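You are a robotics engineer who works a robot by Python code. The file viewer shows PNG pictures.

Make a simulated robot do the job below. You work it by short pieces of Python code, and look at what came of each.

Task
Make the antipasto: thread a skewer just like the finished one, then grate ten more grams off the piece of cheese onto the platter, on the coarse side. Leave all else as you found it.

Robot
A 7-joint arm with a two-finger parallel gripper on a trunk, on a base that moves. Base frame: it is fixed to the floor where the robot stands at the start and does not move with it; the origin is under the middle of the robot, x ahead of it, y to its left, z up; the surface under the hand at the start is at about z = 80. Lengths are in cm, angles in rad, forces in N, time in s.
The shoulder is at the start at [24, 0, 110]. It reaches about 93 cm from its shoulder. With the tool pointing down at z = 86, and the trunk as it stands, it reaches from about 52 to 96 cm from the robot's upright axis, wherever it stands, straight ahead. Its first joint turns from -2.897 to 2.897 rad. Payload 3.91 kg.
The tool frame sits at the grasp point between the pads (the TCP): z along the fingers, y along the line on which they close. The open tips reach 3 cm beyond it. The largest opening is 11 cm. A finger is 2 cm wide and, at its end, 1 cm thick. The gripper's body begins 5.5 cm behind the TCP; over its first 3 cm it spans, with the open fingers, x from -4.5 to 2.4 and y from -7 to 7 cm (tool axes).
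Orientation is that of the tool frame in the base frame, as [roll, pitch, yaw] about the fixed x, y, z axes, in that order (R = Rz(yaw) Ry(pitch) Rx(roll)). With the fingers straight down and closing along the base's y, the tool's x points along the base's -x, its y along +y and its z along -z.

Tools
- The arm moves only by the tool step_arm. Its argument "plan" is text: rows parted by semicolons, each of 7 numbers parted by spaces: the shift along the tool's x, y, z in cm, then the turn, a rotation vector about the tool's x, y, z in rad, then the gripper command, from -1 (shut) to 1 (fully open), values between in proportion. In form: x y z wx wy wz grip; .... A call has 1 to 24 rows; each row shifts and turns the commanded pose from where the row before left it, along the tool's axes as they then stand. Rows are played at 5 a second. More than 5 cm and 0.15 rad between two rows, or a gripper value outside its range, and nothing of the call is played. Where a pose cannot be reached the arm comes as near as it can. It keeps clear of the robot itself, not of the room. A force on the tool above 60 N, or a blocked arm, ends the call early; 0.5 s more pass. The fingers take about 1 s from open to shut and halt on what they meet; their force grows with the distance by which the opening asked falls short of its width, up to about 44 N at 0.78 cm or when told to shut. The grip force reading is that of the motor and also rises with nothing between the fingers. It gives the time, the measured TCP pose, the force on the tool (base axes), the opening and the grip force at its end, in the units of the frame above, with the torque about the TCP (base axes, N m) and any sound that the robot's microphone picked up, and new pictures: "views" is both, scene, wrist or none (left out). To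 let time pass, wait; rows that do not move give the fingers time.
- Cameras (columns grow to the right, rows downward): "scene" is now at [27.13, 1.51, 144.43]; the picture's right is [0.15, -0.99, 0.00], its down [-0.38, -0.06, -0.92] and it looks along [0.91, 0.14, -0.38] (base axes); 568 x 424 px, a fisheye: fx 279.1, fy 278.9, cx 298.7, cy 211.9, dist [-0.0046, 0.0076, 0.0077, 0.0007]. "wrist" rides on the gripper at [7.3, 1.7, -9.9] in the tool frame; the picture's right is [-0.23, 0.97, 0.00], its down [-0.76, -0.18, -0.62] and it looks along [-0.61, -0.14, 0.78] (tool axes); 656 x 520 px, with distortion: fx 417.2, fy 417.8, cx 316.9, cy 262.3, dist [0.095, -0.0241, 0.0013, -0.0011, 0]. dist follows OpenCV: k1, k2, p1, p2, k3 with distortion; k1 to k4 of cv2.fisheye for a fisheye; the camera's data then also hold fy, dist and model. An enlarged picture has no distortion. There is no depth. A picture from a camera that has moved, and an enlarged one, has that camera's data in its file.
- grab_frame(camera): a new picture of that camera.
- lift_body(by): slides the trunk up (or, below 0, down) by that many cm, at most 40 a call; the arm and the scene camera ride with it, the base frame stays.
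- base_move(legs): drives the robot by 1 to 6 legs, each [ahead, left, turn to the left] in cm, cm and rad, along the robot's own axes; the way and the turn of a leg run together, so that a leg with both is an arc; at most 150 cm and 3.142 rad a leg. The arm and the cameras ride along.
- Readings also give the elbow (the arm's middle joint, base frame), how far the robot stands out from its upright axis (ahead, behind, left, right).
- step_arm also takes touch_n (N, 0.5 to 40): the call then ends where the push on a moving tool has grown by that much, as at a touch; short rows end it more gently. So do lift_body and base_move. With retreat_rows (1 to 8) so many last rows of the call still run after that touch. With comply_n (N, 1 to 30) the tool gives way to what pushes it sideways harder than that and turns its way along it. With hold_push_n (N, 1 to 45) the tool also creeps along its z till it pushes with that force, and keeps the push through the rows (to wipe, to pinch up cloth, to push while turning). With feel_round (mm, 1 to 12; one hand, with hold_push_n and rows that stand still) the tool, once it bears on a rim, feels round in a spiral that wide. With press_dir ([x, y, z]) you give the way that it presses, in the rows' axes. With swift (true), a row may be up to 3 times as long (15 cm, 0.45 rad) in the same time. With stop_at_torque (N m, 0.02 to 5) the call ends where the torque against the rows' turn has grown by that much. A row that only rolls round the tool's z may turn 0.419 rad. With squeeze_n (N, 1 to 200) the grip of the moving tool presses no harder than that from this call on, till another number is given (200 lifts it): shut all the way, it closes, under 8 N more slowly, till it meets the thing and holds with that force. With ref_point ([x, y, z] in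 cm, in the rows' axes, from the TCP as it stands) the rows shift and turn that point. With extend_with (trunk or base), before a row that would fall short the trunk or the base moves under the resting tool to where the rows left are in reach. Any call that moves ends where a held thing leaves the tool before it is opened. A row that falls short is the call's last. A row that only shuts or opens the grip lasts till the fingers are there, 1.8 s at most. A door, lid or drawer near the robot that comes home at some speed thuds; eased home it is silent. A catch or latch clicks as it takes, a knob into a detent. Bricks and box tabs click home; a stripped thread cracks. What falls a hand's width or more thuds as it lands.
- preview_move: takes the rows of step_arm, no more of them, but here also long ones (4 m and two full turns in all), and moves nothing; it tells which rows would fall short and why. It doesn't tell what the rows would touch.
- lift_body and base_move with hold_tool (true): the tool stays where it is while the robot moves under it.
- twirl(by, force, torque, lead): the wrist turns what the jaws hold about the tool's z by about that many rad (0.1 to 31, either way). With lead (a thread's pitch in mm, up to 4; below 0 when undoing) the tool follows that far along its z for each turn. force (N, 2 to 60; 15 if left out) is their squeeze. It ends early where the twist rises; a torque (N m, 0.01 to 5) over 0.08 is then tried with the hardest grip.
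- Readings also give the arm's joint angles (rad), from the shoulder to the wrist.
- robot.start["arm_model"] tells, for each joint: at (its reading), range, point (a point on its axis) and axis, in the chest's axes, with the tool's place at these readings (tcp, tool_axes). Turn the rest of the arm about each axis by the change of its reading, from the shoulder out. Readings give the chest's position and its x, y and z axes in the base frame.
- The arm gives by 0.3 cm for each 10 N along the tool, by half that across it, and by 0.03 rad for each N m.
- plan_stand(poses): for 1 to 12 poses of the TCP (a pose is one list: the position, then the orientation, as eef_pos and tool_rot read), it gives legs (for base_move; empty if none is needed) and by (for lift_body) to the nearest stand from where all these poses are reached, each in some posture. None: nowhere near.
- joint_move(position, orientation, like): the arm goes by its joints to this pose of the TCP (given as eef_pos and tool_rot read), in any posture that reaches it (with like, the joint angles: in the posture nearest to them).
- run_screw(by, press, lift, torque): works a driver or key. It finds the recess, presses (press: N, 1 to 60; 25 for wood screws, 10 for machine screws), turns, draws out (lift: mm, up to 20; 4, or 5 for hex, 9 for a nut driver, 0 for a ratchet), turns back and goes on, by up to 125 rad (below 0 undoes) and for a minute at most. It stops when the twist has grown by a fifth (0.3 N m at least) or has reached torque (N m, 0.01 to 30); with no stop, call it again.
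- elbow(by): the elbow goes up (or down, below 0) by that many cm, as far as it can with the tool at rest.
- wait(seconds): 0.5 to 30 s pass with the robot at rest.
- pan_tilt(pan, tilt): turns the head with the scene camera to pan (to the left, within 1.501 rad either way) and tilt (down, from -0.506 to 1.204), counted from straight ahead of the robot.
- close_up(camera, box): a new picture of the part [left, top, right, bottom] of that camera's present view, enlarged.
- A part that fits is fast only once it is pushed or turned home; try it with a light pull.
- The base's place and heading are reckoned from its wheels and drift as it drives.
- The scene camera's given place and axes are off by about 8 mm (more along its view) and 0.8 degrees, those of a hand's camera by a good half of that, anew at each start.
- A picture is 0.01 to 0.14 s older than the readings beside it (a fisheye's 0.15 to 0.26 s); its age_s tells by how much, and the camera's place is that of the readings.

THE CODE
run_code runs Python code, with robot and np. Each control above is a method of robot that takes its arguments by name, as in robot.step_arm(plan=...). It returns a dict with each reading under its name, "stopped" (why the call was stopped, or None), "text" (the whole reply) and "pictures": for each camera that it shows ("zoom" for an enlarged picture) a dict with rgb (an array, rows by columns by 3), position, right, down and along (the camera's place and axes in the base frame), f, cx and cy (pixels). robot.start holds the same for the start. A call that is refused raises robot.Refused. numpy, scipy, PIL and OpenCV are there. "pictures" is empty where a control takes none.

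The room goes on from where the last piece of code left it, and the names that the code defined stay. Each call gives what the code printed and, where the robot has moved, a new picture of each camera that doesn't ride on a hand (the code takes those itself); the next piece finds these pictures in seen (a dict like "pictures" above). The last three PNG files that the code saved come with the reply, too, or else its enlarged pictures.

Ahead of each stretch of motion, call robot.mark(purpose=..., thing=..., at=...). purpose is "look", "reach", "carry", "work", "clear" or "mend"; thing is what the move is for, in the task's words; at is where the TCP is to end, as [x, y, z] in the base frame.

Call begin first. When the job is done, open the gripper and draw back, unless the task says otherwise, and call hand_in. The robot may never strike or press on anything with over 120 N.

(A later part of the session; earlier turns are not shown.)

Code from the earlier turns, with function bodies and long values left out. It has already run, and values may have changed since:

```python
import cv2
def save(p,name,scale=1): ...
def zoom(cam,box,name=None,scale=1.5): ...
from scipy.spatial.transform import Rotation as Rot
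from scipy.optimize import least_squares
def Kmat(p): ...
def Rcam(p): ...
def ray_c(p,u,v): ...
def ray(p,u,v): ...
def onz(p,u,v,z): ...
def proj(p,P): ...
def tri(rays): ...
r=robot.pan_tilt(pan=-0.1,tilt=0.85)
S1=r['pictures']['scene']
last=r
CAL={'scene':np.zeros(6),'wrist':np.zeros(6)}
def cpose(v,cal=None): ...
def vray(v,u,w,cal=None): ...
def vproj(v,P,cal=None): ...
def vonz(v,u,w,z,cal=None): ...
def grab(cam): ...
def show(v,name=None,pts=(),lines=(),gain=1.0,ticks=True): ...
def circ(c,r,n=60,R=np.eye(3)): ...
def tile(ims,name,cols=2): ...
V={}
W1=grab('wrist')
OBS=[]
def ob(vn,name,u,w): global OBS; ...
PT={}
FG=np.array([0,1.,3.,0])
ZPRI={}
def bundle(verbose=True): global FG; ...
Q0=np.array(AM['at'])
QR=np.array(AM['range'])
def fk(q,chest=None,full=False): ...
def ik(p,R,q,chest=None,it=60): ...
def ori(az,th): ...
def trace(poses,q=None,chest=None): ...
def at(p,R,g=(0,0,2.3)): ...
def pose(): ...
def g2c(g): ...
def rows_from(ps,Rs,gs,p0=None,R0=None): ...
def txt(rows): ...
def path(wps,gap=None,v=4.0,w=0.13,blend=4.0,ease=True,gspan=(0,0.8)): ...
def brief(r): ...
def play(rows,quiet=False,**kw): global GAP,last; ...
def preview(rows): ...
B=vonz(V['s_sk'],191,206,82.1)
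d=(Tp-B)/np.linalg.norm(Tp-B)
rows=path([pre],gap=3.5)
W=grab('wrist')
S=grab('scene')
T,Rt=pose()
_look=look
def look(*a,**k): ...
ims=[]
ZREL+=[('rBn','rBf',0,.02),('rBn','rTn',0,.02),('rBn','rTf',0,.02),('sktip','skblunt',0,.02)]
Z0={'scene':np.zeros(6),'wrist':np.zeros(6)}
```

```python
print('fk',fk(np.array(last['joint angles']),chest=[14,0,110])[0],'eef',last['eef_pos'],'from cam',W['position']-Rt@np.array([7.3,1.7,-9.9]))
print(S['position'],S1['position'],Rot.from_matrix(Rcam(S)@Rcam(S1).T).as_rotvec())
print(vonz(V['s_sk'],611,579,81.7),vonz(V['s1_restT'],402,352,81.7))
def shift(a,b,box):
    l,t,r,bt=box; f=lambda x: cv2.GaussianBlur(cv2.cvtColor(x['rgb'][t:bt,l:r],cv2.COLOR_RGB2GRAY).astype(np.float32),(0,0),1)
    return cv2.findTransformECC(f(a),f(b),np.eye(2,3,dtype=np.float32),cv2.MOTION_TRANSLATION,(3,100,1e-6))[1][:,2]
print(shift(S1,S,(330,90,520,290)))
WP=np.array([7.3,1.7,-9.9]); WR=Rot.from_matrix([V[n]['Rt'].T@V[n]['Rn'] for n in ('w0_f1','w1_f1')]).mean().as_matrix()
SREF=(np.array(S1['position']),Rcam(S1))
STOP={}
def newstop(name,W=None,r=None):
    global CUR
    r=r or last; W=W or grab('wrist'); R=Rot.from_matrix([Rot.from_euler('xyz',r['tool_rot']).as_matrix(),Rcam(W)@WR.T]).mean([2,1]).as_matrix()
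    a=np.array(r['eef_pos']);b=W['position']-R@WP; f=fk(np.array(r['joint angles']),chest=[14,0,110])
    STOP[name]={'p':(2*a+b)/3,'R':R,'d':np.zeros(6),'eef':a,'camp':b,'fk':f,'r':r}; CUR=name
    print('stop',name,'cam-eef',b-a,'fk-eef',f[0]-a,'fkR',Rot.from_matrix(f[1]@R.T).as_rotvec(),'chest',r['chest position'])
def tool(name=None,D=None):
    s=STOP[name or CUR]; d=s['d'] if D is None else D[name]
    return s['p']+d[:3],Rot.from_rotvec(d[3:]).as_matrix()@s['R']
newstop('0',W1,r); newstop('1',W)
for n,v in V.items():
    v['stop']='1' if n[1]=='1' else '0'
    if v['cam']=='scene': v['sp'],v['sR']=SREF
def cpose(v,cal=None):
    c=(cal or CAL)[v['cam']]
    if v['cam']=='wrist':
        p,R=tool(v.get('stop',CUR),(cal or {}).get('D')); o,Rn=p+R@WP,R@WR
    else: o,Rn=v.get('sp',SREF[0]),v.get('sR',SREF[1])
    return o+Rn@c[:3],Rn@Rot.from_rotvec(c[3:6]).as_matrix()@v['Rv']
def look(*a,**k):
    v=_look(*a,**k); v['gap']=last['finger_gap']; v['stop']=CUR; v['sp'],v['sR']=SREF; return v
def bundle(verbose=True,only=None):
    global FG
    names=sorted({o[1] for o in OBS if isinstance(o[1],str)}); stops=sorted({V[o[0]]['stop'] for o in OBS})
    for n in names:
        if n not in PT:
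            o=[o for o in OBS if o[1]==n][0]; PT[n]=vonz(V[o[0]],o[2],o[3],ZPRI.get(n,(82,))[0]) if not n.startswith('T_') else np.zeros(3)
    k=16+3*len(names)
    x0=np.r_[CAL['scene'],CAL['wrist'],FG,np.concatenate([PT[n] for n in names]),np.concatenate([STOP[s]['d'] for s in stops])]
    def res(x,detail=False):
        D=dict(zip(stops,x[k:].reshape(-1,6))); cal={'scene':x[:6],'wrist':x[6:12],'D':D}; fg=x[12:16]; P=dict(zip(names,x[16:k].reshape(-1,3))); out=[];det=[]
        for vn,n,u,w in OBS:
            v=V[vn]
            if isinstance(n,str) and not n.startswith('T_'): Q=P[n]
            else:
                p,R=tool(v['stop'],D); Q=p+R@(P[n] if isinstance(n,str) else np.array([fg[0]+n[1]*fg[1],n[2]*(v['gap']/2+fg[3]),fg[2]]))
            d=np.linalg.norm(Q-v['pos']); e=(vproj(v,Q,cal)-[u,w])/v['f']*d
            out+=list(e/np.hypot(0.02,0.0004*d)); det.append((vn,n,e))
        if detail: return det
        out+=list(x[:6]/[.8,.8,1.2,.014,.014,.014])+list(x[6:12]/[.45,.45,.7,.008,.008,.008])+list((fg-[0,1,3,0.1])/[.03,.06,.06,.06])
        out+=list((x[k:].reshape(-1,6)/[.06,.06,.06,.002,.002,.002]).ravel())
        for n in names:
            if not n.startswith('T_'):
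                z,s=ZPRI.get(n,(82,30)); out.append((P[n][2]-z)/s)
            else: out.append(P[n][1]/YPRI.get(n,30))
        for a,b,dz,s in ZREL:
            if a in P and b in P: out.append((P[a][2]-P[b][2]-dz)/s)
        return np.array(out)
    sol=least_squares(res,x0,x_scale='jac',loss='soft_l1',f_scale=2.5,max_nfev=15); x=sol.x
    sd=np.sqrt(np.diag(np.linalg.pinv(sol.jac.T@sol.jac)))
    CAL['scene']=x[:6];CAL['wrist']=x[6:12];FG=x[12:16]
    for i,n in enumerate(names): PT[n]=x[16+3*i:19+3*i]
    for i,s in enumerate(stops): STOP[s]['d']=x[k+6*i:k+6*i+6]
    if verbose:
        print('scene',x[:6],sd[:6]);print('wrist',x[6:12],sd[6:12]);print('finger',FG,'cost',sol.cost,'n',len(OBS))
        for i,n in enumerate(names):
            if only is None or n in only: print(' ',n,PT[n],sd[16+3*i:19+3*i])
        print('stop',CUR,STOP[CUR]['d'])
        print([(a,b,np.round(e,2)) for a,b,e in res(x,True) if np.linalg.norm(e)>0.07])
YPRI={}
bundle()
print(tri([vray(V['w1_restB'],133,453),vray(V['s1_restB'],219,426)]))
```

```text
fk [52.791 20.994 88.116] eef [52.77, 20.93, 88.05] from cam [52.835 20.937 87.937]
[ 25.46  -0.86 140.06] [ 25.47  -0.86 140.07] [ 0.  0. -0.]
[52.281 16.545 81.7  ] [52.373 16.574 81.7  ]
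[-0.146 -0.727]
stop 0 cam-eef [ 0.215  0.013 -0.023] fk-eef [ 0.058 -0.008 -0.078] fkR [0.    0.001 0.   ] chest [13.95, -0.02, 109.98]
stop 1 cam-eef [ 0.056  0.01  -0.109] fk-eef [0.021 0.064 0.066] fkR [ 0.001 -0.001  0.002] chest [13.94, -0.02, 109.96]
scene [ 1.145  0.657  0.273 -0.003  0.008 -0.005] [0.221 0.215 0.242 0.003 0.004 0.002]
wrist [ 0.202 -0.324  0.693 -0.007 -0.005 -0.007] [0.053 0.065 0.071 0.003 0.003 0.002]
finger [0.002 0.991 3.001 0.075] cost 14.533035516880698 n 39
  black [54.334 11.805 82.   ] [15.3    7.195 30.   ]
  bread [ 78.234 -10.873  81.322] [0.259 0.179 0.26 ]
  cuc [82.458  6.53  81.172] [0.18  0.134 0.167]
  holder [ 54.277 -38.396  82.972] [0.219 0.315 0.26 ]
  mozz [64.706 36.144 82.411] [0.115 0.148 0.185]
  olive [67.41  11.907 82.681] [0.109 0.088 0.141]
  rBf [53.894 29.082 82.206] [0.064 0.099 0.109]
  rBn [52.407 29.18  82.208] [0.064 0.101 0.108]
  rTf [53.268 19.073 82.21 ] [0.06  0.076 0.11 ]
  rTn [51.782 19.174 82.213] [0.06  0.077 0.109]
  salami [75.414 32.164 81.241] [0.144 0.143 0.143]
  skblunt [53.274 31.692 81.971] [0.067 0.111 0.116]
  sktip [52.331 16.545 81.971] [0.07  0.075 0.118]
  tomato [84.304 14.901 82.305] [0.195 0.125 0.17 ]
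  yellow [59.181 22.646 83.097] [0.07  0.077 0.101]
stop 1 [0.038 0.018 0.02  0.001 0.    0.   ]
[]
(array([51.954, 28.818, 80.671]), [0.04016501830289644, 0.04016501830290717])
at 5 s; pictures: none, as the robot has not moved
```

```python
def rows2poses(rows,p=None,R=None):
    if p is None: p,R=pose()
    out=[]
    for r_ in rows:
        p=p+R@np.array(r_[:3]); R=R@Rot.from_rotvec(r_[3:6]).as_matrix(); out.append((p,R))
    return out
def ik0(p,R,q,chest=None,it=8):
    q=np.array(q,float)
    for k in range(it):
        P,Rr,pts,axs=fk(q,chest,True)
        e=np.r_[(p-P)/30,Rot.from_matrix(R@Rr.T).as_rotvec()]
        J=np.vstack([np.cross(axs,P-pts).T/30,axs.T]); dq=J.T@np.linalg.solve(J@J.T+1e-3*np.eye(6),e)
        hit=((q+dq<QR[:,0])&(q<=QR[:,0]+1e-6))|((q+dq>QR[:,1])&(q>=QR[:,1]-1e-6))
        if hit.any():
            J[:,hit]=0; dq=J.T@np.linalg.solve(J@J.T+1e-3*np.eye(6),e)
        dq*=min(1,0.2/max(1e-9,abs(dq).max())); q=np.clip(q+dq,QR[:,0],QR[:,1])
    return q,np.linalg.norm(e)*30
q=Q0
for p,R in rows2poses(rows,np.array(robot.start['eef_pos']),Rot.from_euler('xyz',robot.start['tool_rot']).as_matrix()): q,e=ik0(p,R,q)
print(q,last['joint angles'])
MT=np.array([64.6,6.2,96.0])
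def segd(P,a,b):
    t=np.clip((P-a)@(b-a)/((b-a)@(b-a)),0,1); return np.linalg.norm(a+t*(b-a)-P)
def sim(rows,chest=None,every=2,q=None,p=None,R=None,obst=None):
    q=np.array(last['joint angles'] if q is None else q); ob_=[MT] if obst is None else obst
    for i,(p,R) in enumerate(rows2poses(rows,p,R)):
        q,e=ik0(p,R,q,chest); pts=fk(q,chest,True)[2]
        if i%every==0 or i==len(rows)-1: print(i,p.round(1),q.round(2),'e%.1f'%e,'elbow',pts[3].round(0),['up %.0f fore %.0f hand %.0f cam %.0f'%(segd(M,pts[1],pts[3]),segd(M,pts[3],pts[5]),segd(M,pts[5],p),np.linalg.norm(p+R@(WP+[1,0,-1])-M)) for M in ob_])
    return q
B,Tp=PT['skblunt'],PT['sktip']; d=(Tp-B)/np.linalg.norm(Tp-B); azs=np.degrees(np.arctan2(d[1],d[0])); Rs=ori(azs,-30); G=B+7.2*d; gsk=(0,0,2.4)
H=PT['holder']
for az in(-90,-75):
    rr=path([at(G,Rs,gsk),at(G+[0,0,7],Rs,gsk),at([53,5,99],ori(az,5),gsk),at([H[0],H[1]+6,97],ori(az,55),gsk),at(H+[0,0,7.2+1.5],ori(az,60),gsk)])
    sim(rr,every=3)
print(robot.preview_move(plan=txt(rr[:24])))
```

```text
[-1.61   1.464  1.676  2.469  2.102  1.958  0.845] [-1.569, 1.738, 1.777, 2.47, 1.976, 1.703, 0.712]
0 [52.8 21.9 86.5] [-1.58  1.72  1.83  2.45  2.03  1.68  0.73] e0.0 elbow [ 27.  36. 115.] ['up 43 fore 16 hand 15 cam 15']
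3 [52.8 18.  94.1] [-1.61  1.76  1.52  2.46  1.65  1.7   0.78] e0.0 elbow [ 26.  35. 117.] ['up 43 fore 22 hand 16 cam 15']
6 [53.   7.7 99.9] [-1.5   1.7   1.26  2.43  1.25  1.67  0.62] e0.0 elbow [ 30.  35. 116.] ['up 42 fore 27 hand 12 cam 21']
9 [ 53.3  -3.9 100.6] [-1.3   1.63  1.24  2.45  1.16  1.45  0.39] e0.0 elbow [ 37.  34. 113.] ['up 39 fore 27 hand 16 cam 26']
12 [ 53.7 -15.6  99.6] [-1.08  1.53  1.33  2.46  1.3   1.17  0.19] e0.0 elbow [ 44.  30. 109.] ['up 33 fore 23 hand 23 cam 31']
15 [ 54.2 -27.4  98.6] [-0.83  1.42  1.46  2.41  1.59  0.87  0.  ] e0.0 elbow [ 51.  24. 105.] ['up 24 fore 17 hand 26 cam 36']
18 [ 54.3 -35.7  93.4] [-0.64  1.26  1.63  2.3   1.93  0.7  -0.11] e0.0 elbow [53. 18. 99.] ['up 16 fore 12 hand 28 cam 40']
19 [ 54.3 -36.3  92.9] [-0.63  1.25  1.64  2.29  1.96  0.69 -0.11] e0.0 elbow [54. 17. 98.] ['up 16 fore 12 hand 28 cam 40']
0 [52.8 21.9 86.5] [-1.58  1.72  1.83  2.45  2.03  1.68  0.73] e0.0 elbow [ 27.  36. 115.] ['up 43 fore 16 hand 15 cam 15']
3 [52.8 18.  94.1] [-1.61  1.75  1.52  2.45  1.65  1.72  0.7 ] e0.0 elbow [ 26.  35. 117.] ['up 43 fore 22 hand 16 cam 14']
6 [52.9  7.9 99.8] [-1.5   1.7   1.26  2.44  1.26  1.67  0.39] e0.0 elbow [ 30.  35. 116.] ['up 42 fore 27 hand 12 cam 20']
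9 [ 53.2  -3.8 100.6] [-1.33  1.63  1.22  2.5   1.22  1.43  0.1 ] e0.0 elbow [ 36.  34. 113.] ['up 40 fore 28 hand 16 cam 26']
12 [ 53.4 -15.6  99.6] [-1.1   1.56  1.31  2.55  1.46  1.14 -0.17] e0.0 elbow [ 43.  30. 110.] ['up 34 fore 25 hand 24 cam 31']
15 [ 53.7 -27.4  98.6] [-0.82  1.45  1.47  2.53  1.95  0.92 -0.51] e0.0 elbow [ 51.  24. 106.] ['up 24 fore 19 hand 28 cam 37']
18 [ 53.7 -35.8  93.4] [-0.61  1.24  1.66  2.42  2.41  0.86 -0.65] e0.0 elbow [54. 17. 98.] ['up 15 fore 13 hand 30 cam 41']
19 [ 53.7 -36.4  92.9] [-0.6   1.22  1.67  2.41  2.45  0.85 -0.65] e0.0 elbow [54. 16. 97.] ['up 15 fore 12 hand 31 cam 41']
{'stopped': None, 'text': 'every row is in reach', 'every row is in reach': '', 'pictures': {}}
at 5 s; pictures: scene
```

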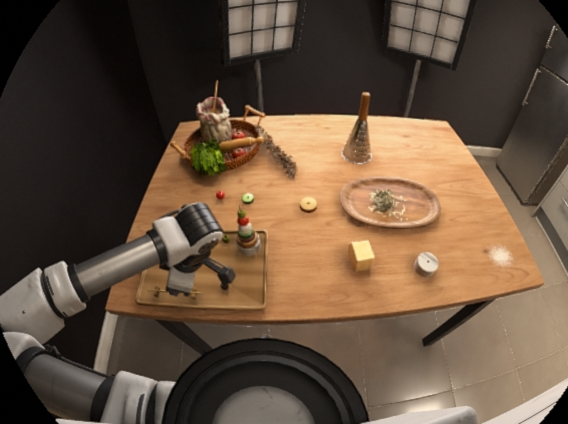

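```python
def pose():
    return np.array(last['eef_pos'],float),Rot.from_euler('xyz',last['tool_rot']).as_matrix()
def grip(g,n=1): return [[0,0,0,0,0,0,g2c(g)]]*n
tg=at(G,Rs,gsk)
robot.mark(purpose='reach',thing='bare skewer',at=list(tg[0]))
play(path([tg],gap=2.0,v=1.6)+grip(0,2),squeeze_n=30)
print(pose()[0]-tg[0],Rot.from_matrix(pose()[1]@Rs.T).as_rotvec())
W=grab('wrist'); newstop('2',W); save(W,'a.png',1.5)
T,Rt=tool(); print('blunt in tool',Rt.T@(B-T),'tip',Rt.T@(Tp-T))
S=grab('scene'); V['s2_sk']=look('scene',[53,24,83],20,full=S); show(V['s2_sk'],'b.png',gain=1.3,pts=[B,Tp])
```

```text
t: 7.3 | eef_pos: [52.77, 23.4, 84.16] | tool_rot: [3.135, 0.522, -1.631] | contact_force: [-1.0, -0.6, -0.4] | mean force: [0.61, -0.07, -0.19] | torque: [0.02, 0.0, 0.04] | finger_gap: 0.27 | finger_force: 29.9 | joints allow a turn about the tool's z of: [1.571, -4.014]
[0.018 0.091 0.111] [-0.001  0.006  0.005]
stop 2 cam-eef [ 0.    -0.103 -0.031] fk-eef [ 0.    -0.071  0.073] fkR [ 0.002 -0.001  0.   ] chest [13.95, -0.02, 109.96]
blunt in tool [-6.145 -0.028  6.048] tip [ 7.011  0.03  -1.518]
at 7 s; pictures: scene, a.png, b.png
```

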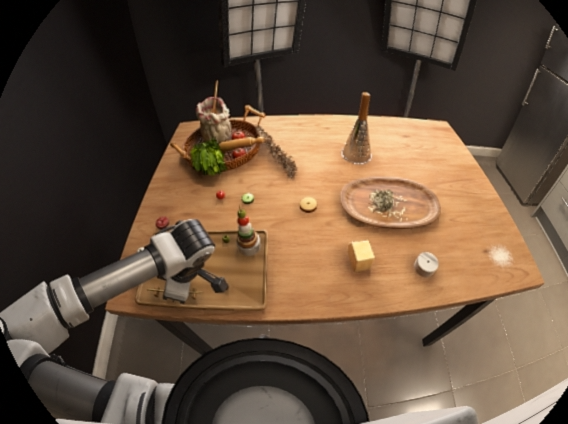

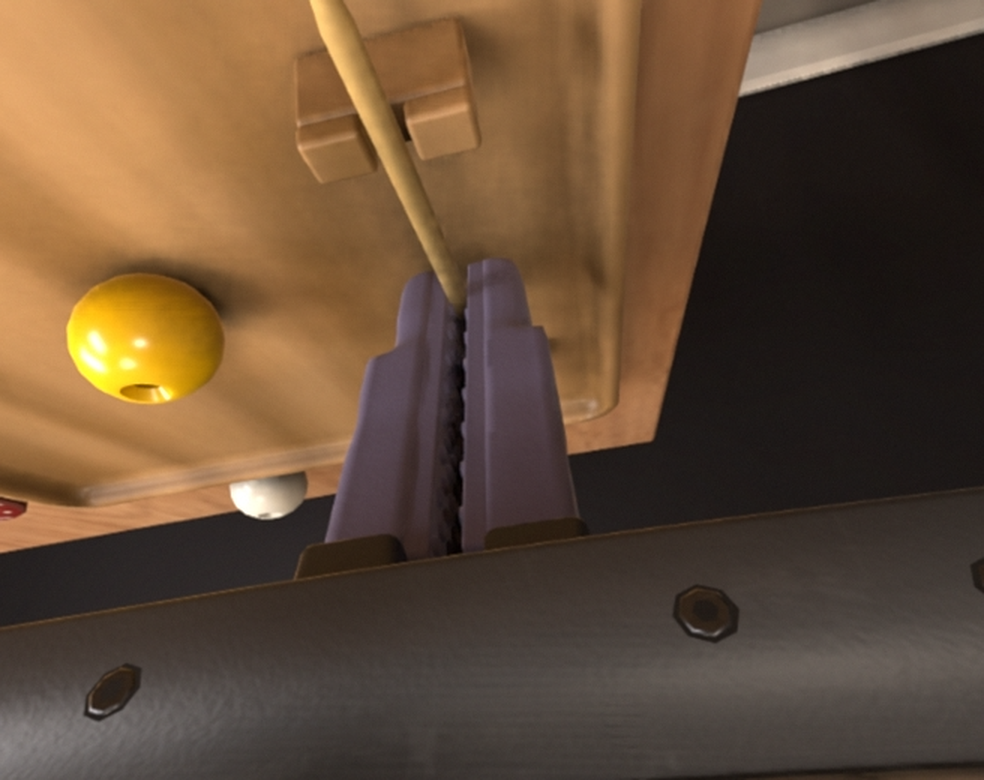

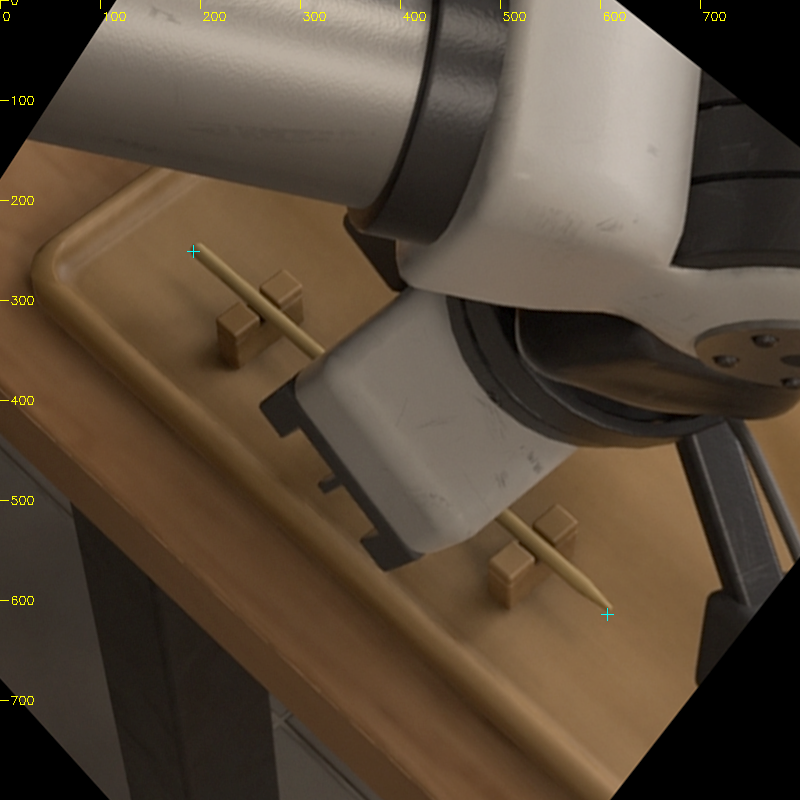

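```python
ims=[]
for n,P,sz in [('yellow',PT['yellow']-[0,0,.5],3),('rT',(PT['rTn']+PT['rTf'])/2,4)]:
    v=V['w2_'+n]=look('wrist',P,sz,N=500,full=W); ims.append(show(v,gain=1.2,pts=[PT['yellow'],PT['rTn'],PT['rTf']]))
bt=np.array([-6.145,0,6.0]); Rh=ori(-90,60)
robot.mark(purpose='carry',thing='bare skewer to the empty holder',at=list(at(H-[0,0,2.4],Rh,bt)[0]))
p0,R0=pose()
rr=path([(p0+[0,0,6],R0),at([52.5,8,99],ori(-90,5),gsk),at(H+[0,10,5],Rh,bt)],blend=3)
print(len(rr)); play(rr); print(last['elbow'],last['joint angles'])
W=grab('wrist'); newstop('3',W); save(W,'a.png',1.5); S=grab('scene'); T,Rt=tool()
v=V['w3_holder']=look('wrist',H,7,N=500,full=W); ims.append(show(v,pts=[H]))
v=V['s3_blunt']=look('scene',T+Rt@bt,5,N=500,full=S); ims.append(show(v,pts=[T+Rt@bt]))
tt=np.array([7.01,0,-1.52])
v=V['s3_tip']=look('scene',T+Rt@tt,5,N=500,full=S); ims.append(show(v,pts=[T+Rt@tt]))
v=V['s3_f']=look('scene',T+Rt@[0,0,2.4],5,N=500,full=S); ims.append(show(v,gain=1.4,pts=[T+Rt@[a,.2,3] for a in(-1,1)]))
tile(ims,'b.png',3)
```

```text
17
t: 11.1 | eef_pos: [54.08, -26.45, 95.87] | tool_rot: [3.137, -1.041, -1.573] | contact_force: [-0.1, 0.0, 0.3] | torque: [0.01, 0.02, 0.03] | finger_gap: 0.27 | finger_force: 29.8 | joints allow a turn about the tool's z of: [2.793, -3.142]
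[46.61, 25.54, 97.66] [-0.951, 1.23, 1.569, 2.433, 1.642, 0.798, 0.171]
stop 3 cam-eef [0.002 0.031 0.017] fk-eef [-0.115 -0.018  0.148] fkR [ 0.001  0.    -0.003] chest [13.95, -0.02, 109.99]
at 11 s; pictures: scene, a.png, b.png
```

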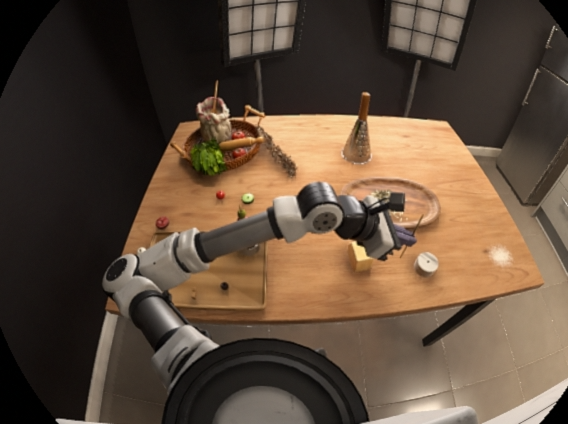

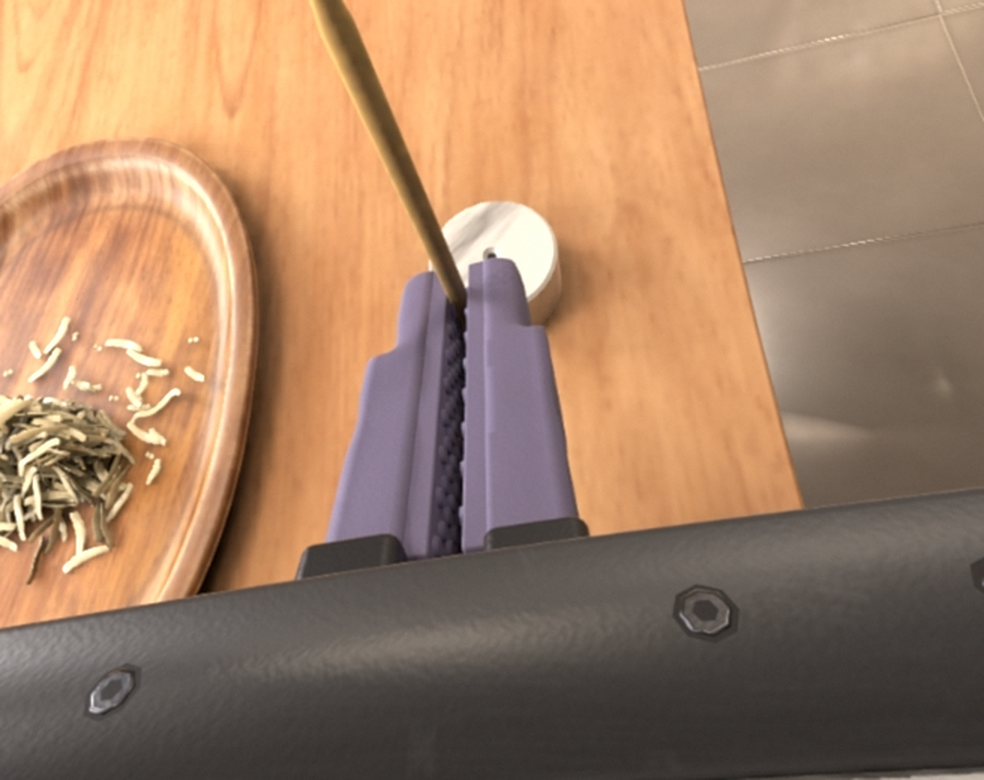

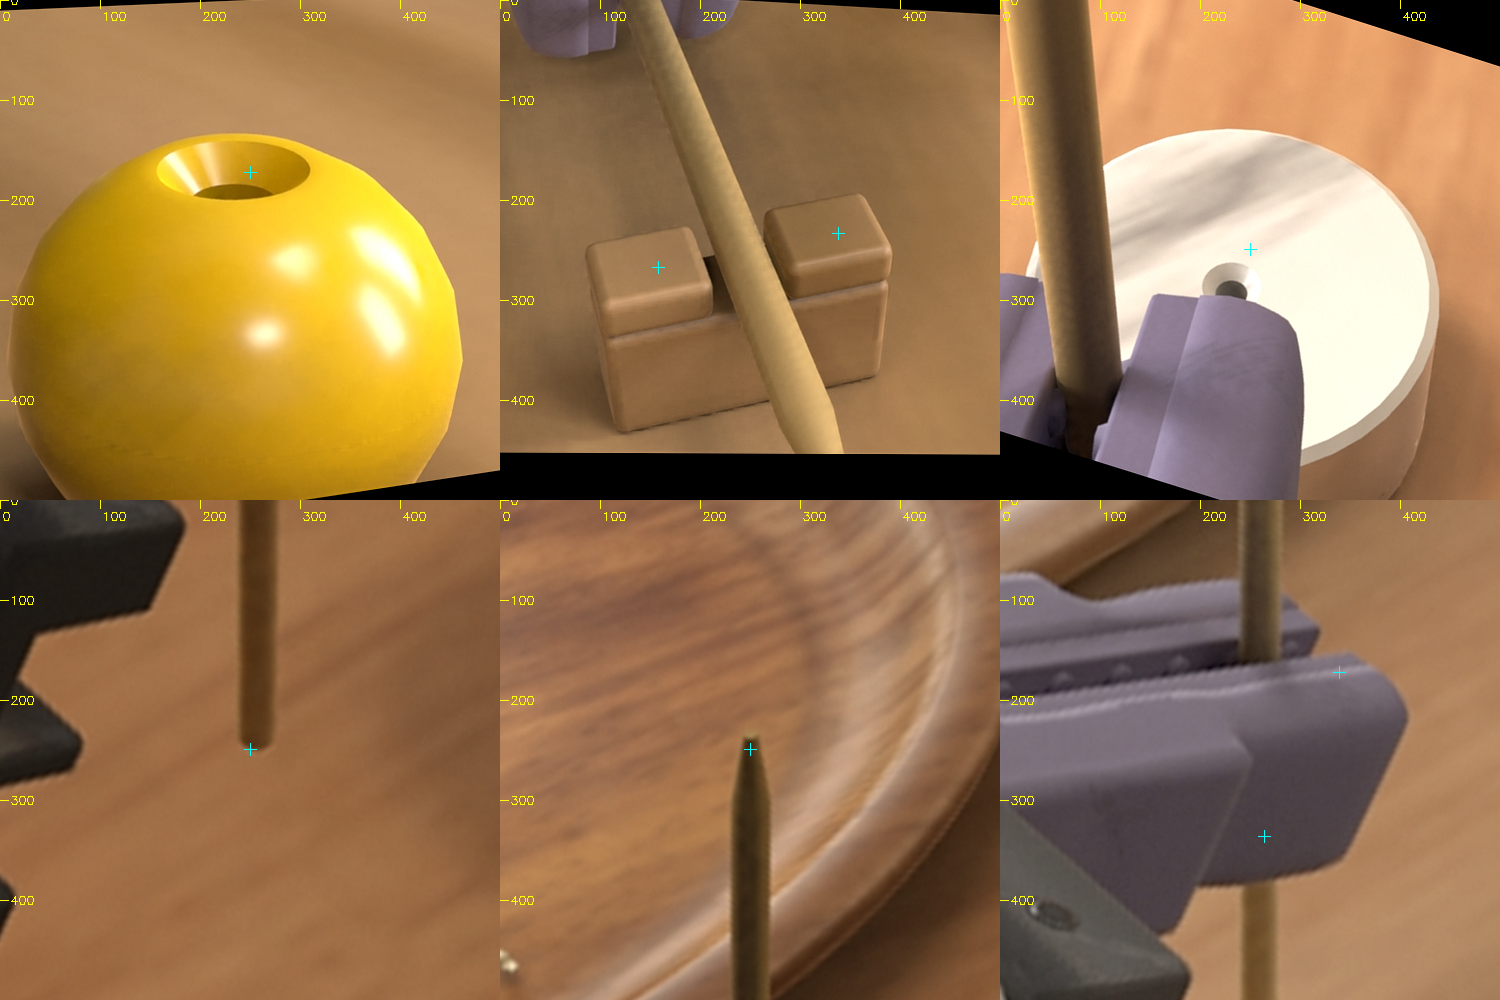

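```python
ob('w2_yellow','yellow',234,170);ob('w2_rT','rTn',148,264);ob('w2_rT','rTf',328,229)
ob('w3_holder','holder',231.5,286);ob('s3_blunt','T_blunt',256.5,238);ob('s3_tip','T_tip',250.5,239)
ob('s3_f',('f',1,1),355,151);ob('s3_f',('f',1,-1),322,121); ob('w3_holder',('f',1,1),151,293)
PT['T_blunt']=bt.copy();PT['T_tip']=tt.copy();YPRI.update(T_blunt=0.04,T_tip=0.04)
ims=[]
v=V['s3_holder']=look('scene',H,7,N=700,full=S); ims.append(show(v,pts=[H]))
v=V['w3_f']=look('wrist',T+Rt@[2,0,2],5,N=700,full=W,up=None); ims.append(show(v,lines=[[T+Rt@bt,T+Rt@tt]]))
Pc=onz(W,110,250,80.6)
v=V['w3_pl']=look('wrist',Pc,9,N=700,full=W); ims.append(show(v))
v=V['s3_pl']=look('scene',Pc,9,N=700,full=S); ims.append(show(v))
tile(ims,'a.png'); show(V['s_platter'],'b.png',pts=[onz(W,194/1.5,340/1.5,80.6),onz(W,194/1.5,375/1.5,80.6)])
```

```text
at 11 s; pictures: a.png, b.png
```

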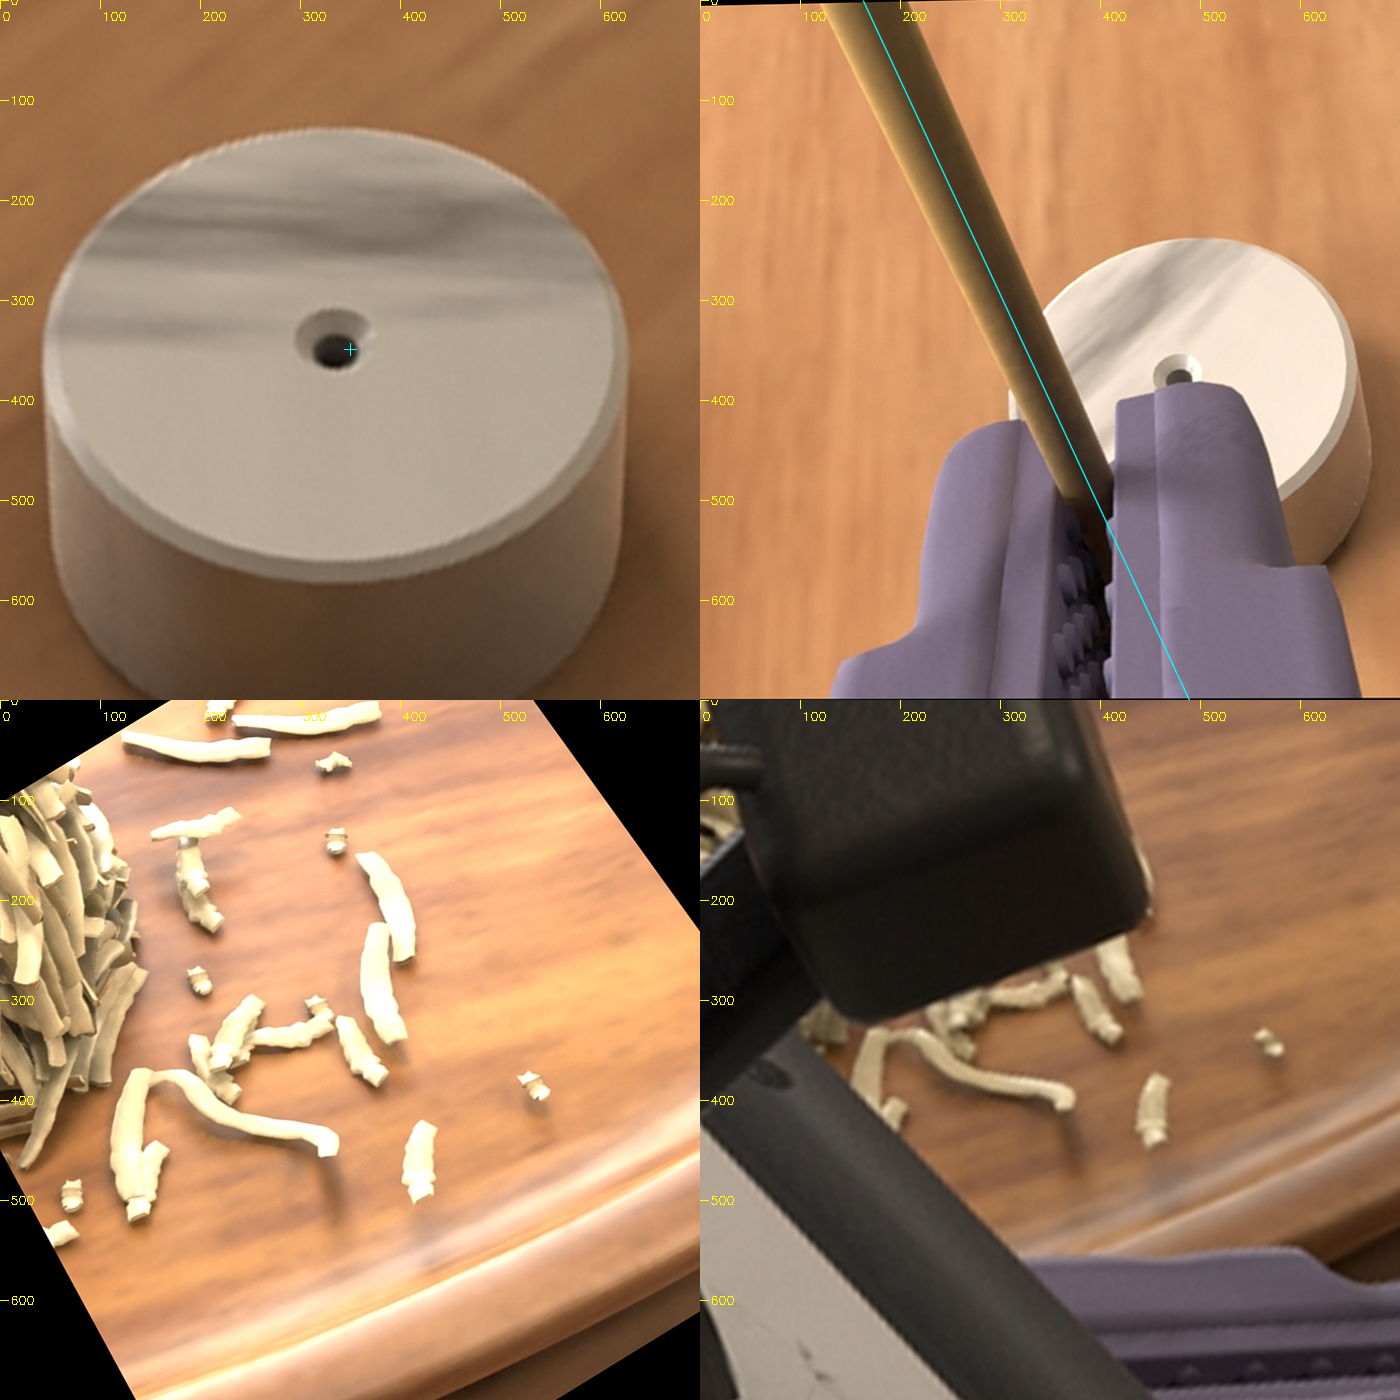

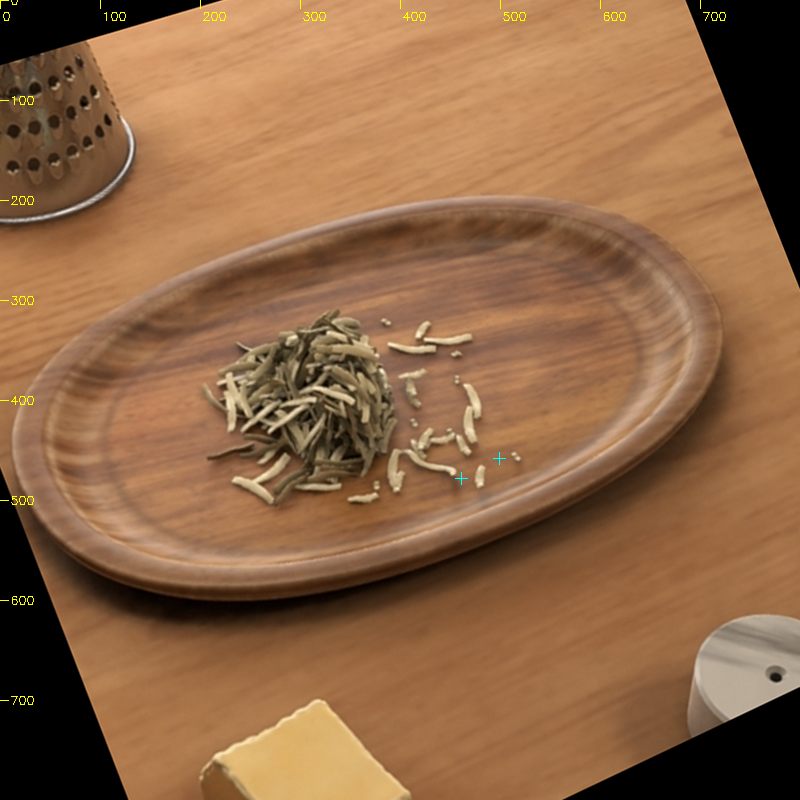

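```python
for n in ['s_holder','s0_bread','s_platter','s1_restT','s2_sk','s3_holder']:
    z=V[n]['raw']; print(n,z['position']-SREF[0],1000*Rot.from_matrix(Rcam(z)@SREF[1].T).as_rotvec())
print([ (STOP[s]['r']['robot x, y, heading'],STOP[s]['r']['head pan, tilt']) for s in STOP]); print(shift(S1,S,(180,90,400,170)))
for n,v in V.items():
    if v['cam']=='scene': v['sp'],v['sR']=np.array(v['raw']['position']),Rcam(v['raw'])
print(vonz(V['s_holder'],406,361,83),vonz(V['s3_holder'],335,339,83),vonz(V['s_platter'],775.5,674.5,83))
```

```text
s_holder [0. 0. 0.] [0. 0. 0.]
s0_bread [0. 0. 0.] [0. 0. 0.]
s_platter [0. 0. 0.] [0. 0. 0.]
s1_restT [-0.01  0.   -0.01] [ 0.004  0.07  -0.046]
s2_sk [ 0.    0.   -0.02] [ 0.044  0.178 -0.087]
s3_holder [0.   0.   0.01] [0.011 0.178 0.   ]
[([0.03, 0.03, 0.0], [-0.099, 0.848]), ([0.03, 0.03, 0.0], [-0.101, 0.848]), ([0.03, 0.03, 0.0], [-0.101, 0.848]), ([0.03, 0.03, 0.0], [-0.101, 0.848])]
[-0.299 -0.606]
[ 54.263 -38.378  83.   ] [ 54.453 -38.396  83.   ] [ 54.256 -38.332  83.   ]
at 11 s; pictures: none, as the robot has not moved
```

```python
for s in STOP.values(): s['d']=np.r_[s['d'][:6],0,0,0]
_ns=newstop
def newstop(name,W=None,r=None):
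    _ns(name,W,r); STOP[name]['d']=np.zeros(9)
def rz(a): c,s=np.cos(a),np.sin(a); return np.array([[c,-s,0],[s,c,0],[0,0,1]])
def rvm(w): return cv2.Rodrigues(np.array(w,float))[0]
def tool(name=None,D=None):
    name=name or CUR; s=STOP[name]; d=s['d'] if D is None else D[name]; Z=rz(d[8])
    return Z@(s['p']+d[:3])+[d[6],d[7],0],Z@rvm(d[3:6])@s['R']
def cpose(v,cal=None):
    c=(cal or CAL)[v['cam']]; D=(cal or {}).get('D'); st=v.get('stop',CUR)
    if v['cam']=='wrist':
        p,R=tool(st,D); o,Rn=p+R@WP,R@WR
    else:
        d=STOP[st]['d'] if D is None else D[st]; Z=rz(d[8]); o,Rn=Z@v['pos']+[d[6],d[7],0],Z@v['Rn']
    return o+Rn@c[:3],Rn@rvm(c[3:6])@v['Rv']
def bundle(verbose=True,only=None):
    global FG
    names=sorted({o[1] for o in OBS if isinstance(o[1],str)}); used={V[o[0]]['stop'] for o in OBS}; stops=[s for s in STOP if s in used]
    for n in names:
        if n not in PT:
            o=[o for o in OBS if o[1]==n][0]; PT[n]=vonz(V[o[0]],o[2],o[3],ZPRI.get(n,(82,))[0]) if not n.startswith('T_') else np.zeros(3)
    k=16+3*len(names)
    x0=np.r_[CAL['scene'],CAL['wrist'],FG,np.concatenate([PT[n] for n in names]),np.concatenate([STOP[s]['d'] for s in stops])]
    def res(x,detail=False):
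        X=x[k:].reshape(-1,9); D=dict(zip(stops,X)); cal={'scene':x[:6],'wrist':x[6:12],'D':D}; fg=x[12:16]; P=dict(zip(names,x[16:k].reshape(-1,3))); out=[];det=[]
        for vn,n,u,w in OBS:
            v=V[vn]
            if isinstance(n,str) and not n.startswith('T_'): Q=P[n]
            else:
                p,R=tool(v['stop'],D); Q=p+R@(P[n] if isinstance(n,str) else np.array([fg[0]+n[1]*fg[1],n[2]*(v['gap']/2+fg[3]),fg[2]]))
            d=np.linalg.norm(Q-v['pos']); e=(vproj(v,Q,cal)-[u,w])/v['f']*d
            out+=list(e/np.hypot(0.02,0.0004*d)); det.append((vn,n,e))
        if detail: return det
        out+=list(x[:6]/[.8,.8,1.2,.014,.014,.014])+list(x[6:12]/[.45,.45,.7,.008,.008,.008])+list((fg-[0,1,3,0.1])/[.03,.06,.06,.06])
        out+=list((X[:,:6]/[.06,.06,.06,.002,.002,.002]).ravel())+list((np.diff(X[:,6:],axis=0)/[.06,.04,.001]).ravel())+list(X[-1,6:]/[.001,.001,.00002])
        for n in names:
            if not n.startswith('T_'):
                z,s=ZPRI.get(n,(82,30)); out.append((P[n][2]-z)/s)
            else: out.append(P[n][1]/YPRI.get(n,30))
        for a,b,dz,s in ZREL:
            if a in P and b in P: out.append((P[a][2]-P[b][2]-dz)/s)
        return np.array(out)
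    sol=least_squares(res,x0,x_scale='jac',loss='soft_l1',f_scale=2.5,max_nfev=12); x=sol.x
    sd=np.sqrt(np.diag(np.linalg.inv(sol.jac.T@sol.jac)))
    CAL['scene']=x[:6];CAL['wrist']=x[6:12];FG=x[12:16]
    for i,n in enumerate(names): PT[n]=x[16+3*i:19+3*i]
    for i,s in enumerate(stops): STOP[s]['d']=x[k+9*i:k+9*i+9]
    if verbose:
        print('scene',x[:6],sd[:6]);print('wrist',x[6:12],sd[6:12]);print('finger',FG,'cost',sol.cost,'n',len(OBS))
        for i,n in enumerate(names):
            if only is None or n in only: print(' ',n,PT[n],sd[16+3*i:19+3*i])
        for s in stops[:1]+stops[-3:]: print('stop',s,STOP[s]['d'])
        print([(a,b,np.round(e,2)) for a,b,e in res(x,True) if np.linalg.norm(e)>0.07])
ob('s3_holder','holder',335,339)
ob('w3_pl','c1',533,386);ob('s3_pl','c1',569,343);ob('w3_pl','c2',420,462);ob('s3_pl','c2',454,410);ob('w3_pl','c3',328,446);ob('s3_pl','c3',366,400)
ob('w3_f',('f',1,1),416,400)
bundle()
v=V['w3_f']; T,Rt=tool()
for uv in[(166,3),(382,483)]:
    o,dd=vray(v,*uv); a,b=T+Rt@PT['T_blunt'],T+Rt@PT['T_tip']; n=np.cross(dd,b-a); print('line miss',(o-a)@n/np.linalg.norm(n),n/np.linalg.norm(n))
print((b-a),np.linalg.norm(b-a))
```

```text
scene [ 1.174  0.699  0.514 -0.004  0.006 -0.004] [0.158 0.15  0.097 0.003 0.002 0.001]
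wrist [ 0.181 -0.298  0.702 -0.004 -0.004 -0.005] [0.033 0.055 0.052 0.003 0.002 0.002]
finger [0.012 0.987 3.034 0.082] cost 27.96397219993493 n 56
  T_blunt [-6.344  0.001  5.936] [0.08  0.04  0.124]
  T_tip [ 6.855  0.    -1.55 ] [0.064 0.04  0.109]
  black [54.347 11.873 82.088] [15.26  7.29 30.  ]
  bread [ 78.187 -10.672  81.282] [0.224 0.098 0.24 ]
  c1 [ 69.272 -37.418  82.059] [0.747 0.67  1.038]
  c2 [ 68.974 -35.458  82.266] [0.716 0.584 1.004]
  c3 [ 69.857 -34.771  82.173] [0.814 0.61  1.098]
  cuc [82.403  6.658 81.134] [0.134 0.089 0.133]
  holder [ 54.404 -38.127  82.848] [0.074 0.142 0.15 ]
  mozz [64.738 36.201 82.41 ] [0.122 0.132 0.168]
  olive [67.413 12.008 82.667] [0.098 0.075 0.121]
  rBf [53.884 29.127 82.184] [0.082 0.113 0.095]
  rBn [52.396 29.228 82.185] [0.081 0.114 0.094]
  rTf [53.272 19.129 82.186] [0.075 0.089 0.096]
  rTn [51.777 19.227 82.188] [0.073 0.089 0.096]
  salami [75.464 32.25  81.159] [0.131 0.116 0.118]
  skblunt [53.26  31.73  81.951] [0.085 0.122 0.103]
  sktip [52.361 16.618 81.951] [0.079 0.082 0.105]
  tomato [84.225 15.    82.301] [0.156 0.092 0.148]
  yellow [59.219 22.723 83.058] [0.082 0.078 0.081]
stop 0 [-0.045 -0.003 -0.065 -0.001 -0.001 -0.     0.115 -0.014  0.001]
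stop 1 [ 0.005  0.041  0.061  0.001 -0.     0.     0.034 -0.014  0.   ]
stop 2 [ 0.023 -0.015  0.009 -0.    -0.    -0.     0.027 -0.01  -0.   ]
stop 3 [ 0.022 -0.028  0.026 -0.007  0.    -0.005 -0.    -0.    -0.   ]
[('w0_f1', ('f', -1, 1), array([ 0.  , -0.08]))]
line miss 0.033872648417744455 [-0.967 -0.255  0.   ]
line miss -0.0023066633738109627 [-0.966 -0.26   0.   ]
[ 0.026 -0.094 15.174] 15.174426287206463
at 11 s; pictures: none, as the robot has not moved
```

```python
H=PT['holder'].copy(); bt=PT['T_blunt'].copy(); tt=PT['T_tip'].copy()
robot.mark(purpose='carry',thing='bare skewer to the empty holder',at=list(at(H-[0,0,2.4],Rh,bt)[0]))
last=robot.elbow(by=12); print(last['elbow'],last['eef_pos'],last['tool_rot'])
u=(tt-bt)/np.linalg.norm(tt-bt); thh=np.degrees(np.arctan2(u[0],-u[2])); Rh=ori(-90,thh); print(thh)
tg=at(H+[0,0,0.7],Rh,bt)
play(path([at(H+[0,1,3],Rh,bt),tg],v=2.5,blend=1.5)); print(last['elbow'])
W=grab('wrist'); newstop('4',W); S=grab('scene'); T,Rt=tool(); print('blunt',T+Rt@bt-H,Rt@u)
ims=[]
v=V['s4_holder']=look('scene',H,6,N=700,full=S); ims.append(show(v,pts=[H,T+Rt@bt]))
v=V['w4_holder']=look('wrist',H,8,N=700,full=W,up=None); ims.append(show(v,pts=[H,T+Rt@bt],lines=[circ(H,2.8)]))
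tile(ims,'a.png')
```

```text
[48.25, 26.79, 109.76] [54.07, -26.44, 95.86] [3.137, -1.041, -1.573]
60.43792199961356
t: 14.2 | eef_pos: [54.52, -36.02, 92.28] | tool_rot: [-3.135, -1.059, -1.578] | contact_force: [-0.5, 0.2, -0.1] | torque: [-0.02, -0.04, 0.01] | finger_gap: 0.27 | finger_force: 29.7 | joints allow a turn about the tool's z of: [4.363, -3.316]
[55.3, 17.78, 105.15]
stop 4 cam-eef [-0.046 -0.074 -0.047] fk-eef [-0.024 -0.032 -0.057] fkR [-0.     0.001  0.001] chest [13.95, -0.02, 109.95]
blunt [0.135 0.017 0.977] [-0.004  0.004  1.   ]
at 14 s; pictures: scene, a.png
```

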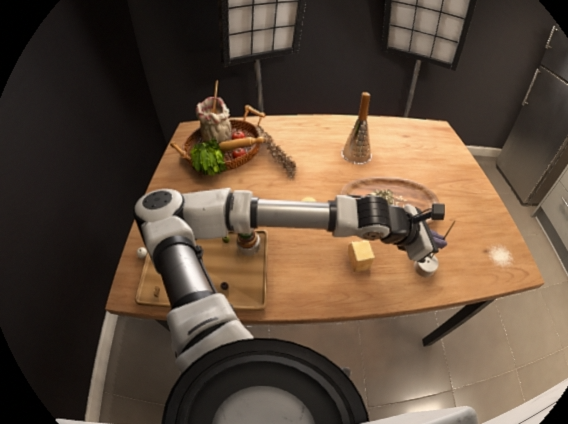

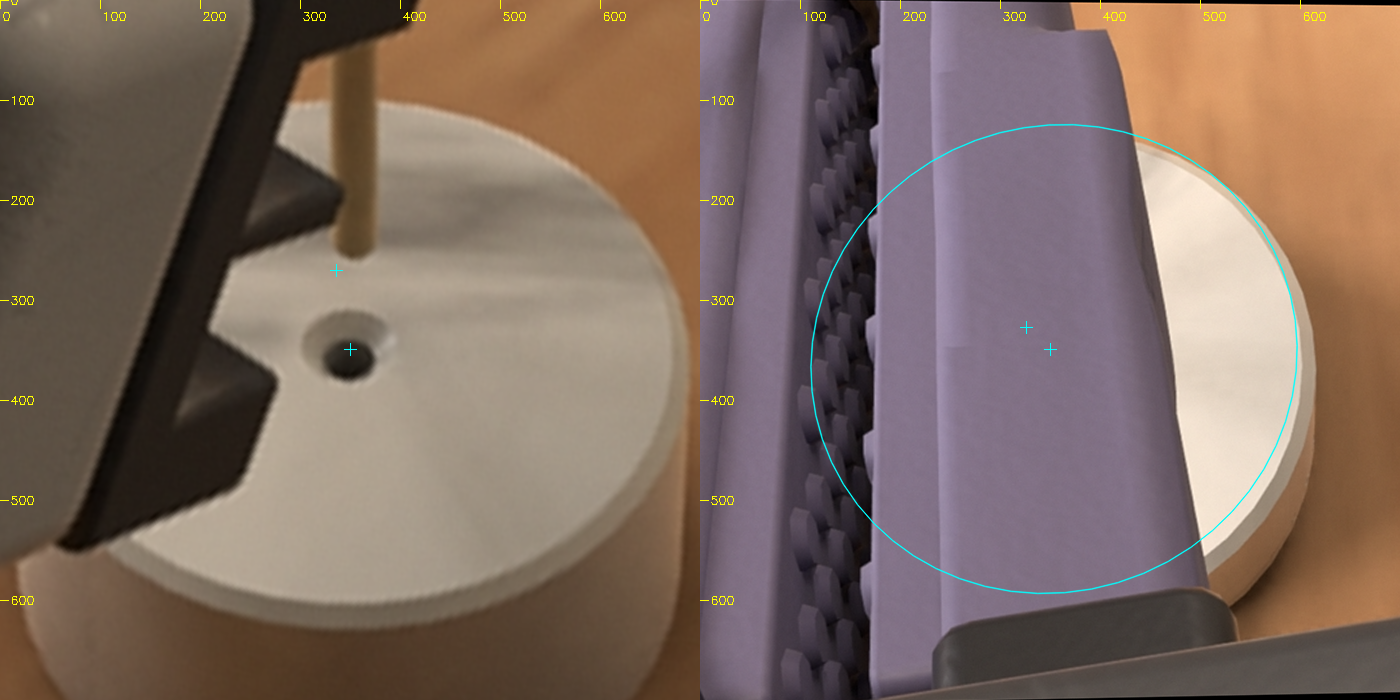

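```python
from scipy.ndimage import map_coordinates, gaussian_filter
def fitcircle(v,c,r,band=0.3,mask=None,rfix=None,n=120,tol=0.03,sign=0):
    """level circle at the height of c fitted to the strongest edges near radius r"""
    im=gaussian_filter(v['rgb'].astype(float),(1.2,1.2,0)); pts=[]; rs=np.linspace(r-band,r+band,81)
    for t in np.linspace(0,2*np.pi,n,endpoint=False):
        P=np.array(c)+np.outer(rs,[np.cos(t),np.sin(t),0]); uv=vproj(v,P)
        if uv.min()<2 or uv.max()>im.shape[0]-3 or (mask and not(mask(*uv[0]) and mask(*uv[-1]))): continue
        pr=np.array([map_coordinates(im[...,k],[uv[:,1],uv[:,0]],order=1) for k in range(3)])
        if pr.sum(0).min()<3: continue
        gr=np.gradient(pr,axis=1); g=np.linalg.norm(gr,axis=0) if sign==0 else sign*gr.sum(0); i=g.argmax()
        if 1<i<79: pts.append(P[i,:2])
    pts=np.array(pts); rng=np.random.default_rng(0); best=None
    for _ in range(400):
        a=pts[rng.choice(len(pts),3,replace=False)]
        try: cc=np.linalg.solve(2*(a[1:]-a[0]),(a[1:]**2).sum(1)-(a[0]**2).sum())
        except: continue
        rr_=np.linalg.norm(a[0]-cc)
        if abs(rr_-(rfix or r))>(0.06 if rfix else band): continue
        inl=abs(np.linalg.norm(pts-cc,axis=1)-rr_)<tol
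        if best is None or inl.sum()>best[0].sum(): best=(inl,cc,rr_)
    inl,cc,rr_=best; s=least_squares(lambda x:np.linalg.norm(pts[inl]-x[:2],axis=1)-(rfix or x[2]),np.r_[cc,rr_]).x
    return np.r_[s[:2],c[2]],(rfix or s[2]),int(inl.sum()),len(pts)
print(fitcircle(V['w3_holder'],H,2.95,0.2)); print(fitcircle(V['s4_holder'],H,2.95,0.2))
o=fitcircle(V['w4_holder'],H-[0,0,.15],3.0,0.25,mask=lambda u,w:u>450+0.1*(w-100)); print(o)
o=fitcircle(V['w4_holder'],H,2.85,0.22,mask=lambda u,w:u>450+0.1*(w-100),sign=-1,rfix=2.85); print(o)
ob('w4_holder','holder',*vproj(V['w4_holder'],o[0])); ob('s4_holder','holder',349,346); ob('s4_holder','T_blunt',354.5,244)
bundle(only=('holder','T_blunt','T_tip')); T,Rt=tool(); print('blunt-hole',T+Rt@PT['T_blunt']-PT['holder'],Rt@(PT['T_tip']-PT['T_blunt']))
```

```text
(array([ 54.409, -38.011,  82.848]), np.float64(2.9142902472231698), 62, 110)
(array([ 54.374, -38.03 ,  82.848]), np.float64(2.9446531005612346), 36, 64)
(array([ 54.181, -38.029,  82.698]), np.float64(2.733002324837511), 27, 39)
(array([ 54.291, -37.902,  82.848]), 2.85, 24, 38)
scene [ 1.53   0.493  0.622 -0.009  0.    -0.002] [0.145 0.136 0.079 0.002 0.002 0.001]
wrist [ 0.131 -0.229  0.691 -0.    -0.    -0.004] [0.03  0.051 0.052 0.002 0.002 0.002]
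finger [-0.002  0.987  3.027  0.085] cost 22.21846696919935 n 59
  T_blunt [-6.339  0.009  6.012] [0.076 0.04  0.12 ]
  T_tip [ 6.846  0.    -1.554] [0.06  0.04  0.105]
  holder [ 54.317 -37.926  82.907] [0.054 0.097 0.125]
stop 0 [-0.026 -0.035 -0.066  0.001 -0.    -0.     0.138 -0.012  0.   ]
stop 2 [-0.003 -0.014 -0.01   0.     0.    -0.     0.011 -0.01  -0.   ]
stop 3 [ 0.007  0.042  0.012 -0.001  0.    -0.002 -0.019 -0.004 -0.   ]
stop 4 [ 0.038 -0.042  0.012 -0.    -0.     0.    -0.    -0.    -0.   ]
[('w0_f1', ('f', -1, 1), array([-0.01, -0.08]))]
blunt-hole [ 0.255 -0.298  0.899] [-0.064  0.14  15.2  ]
at 14 s; pictures: none, as the robot has not moved
```

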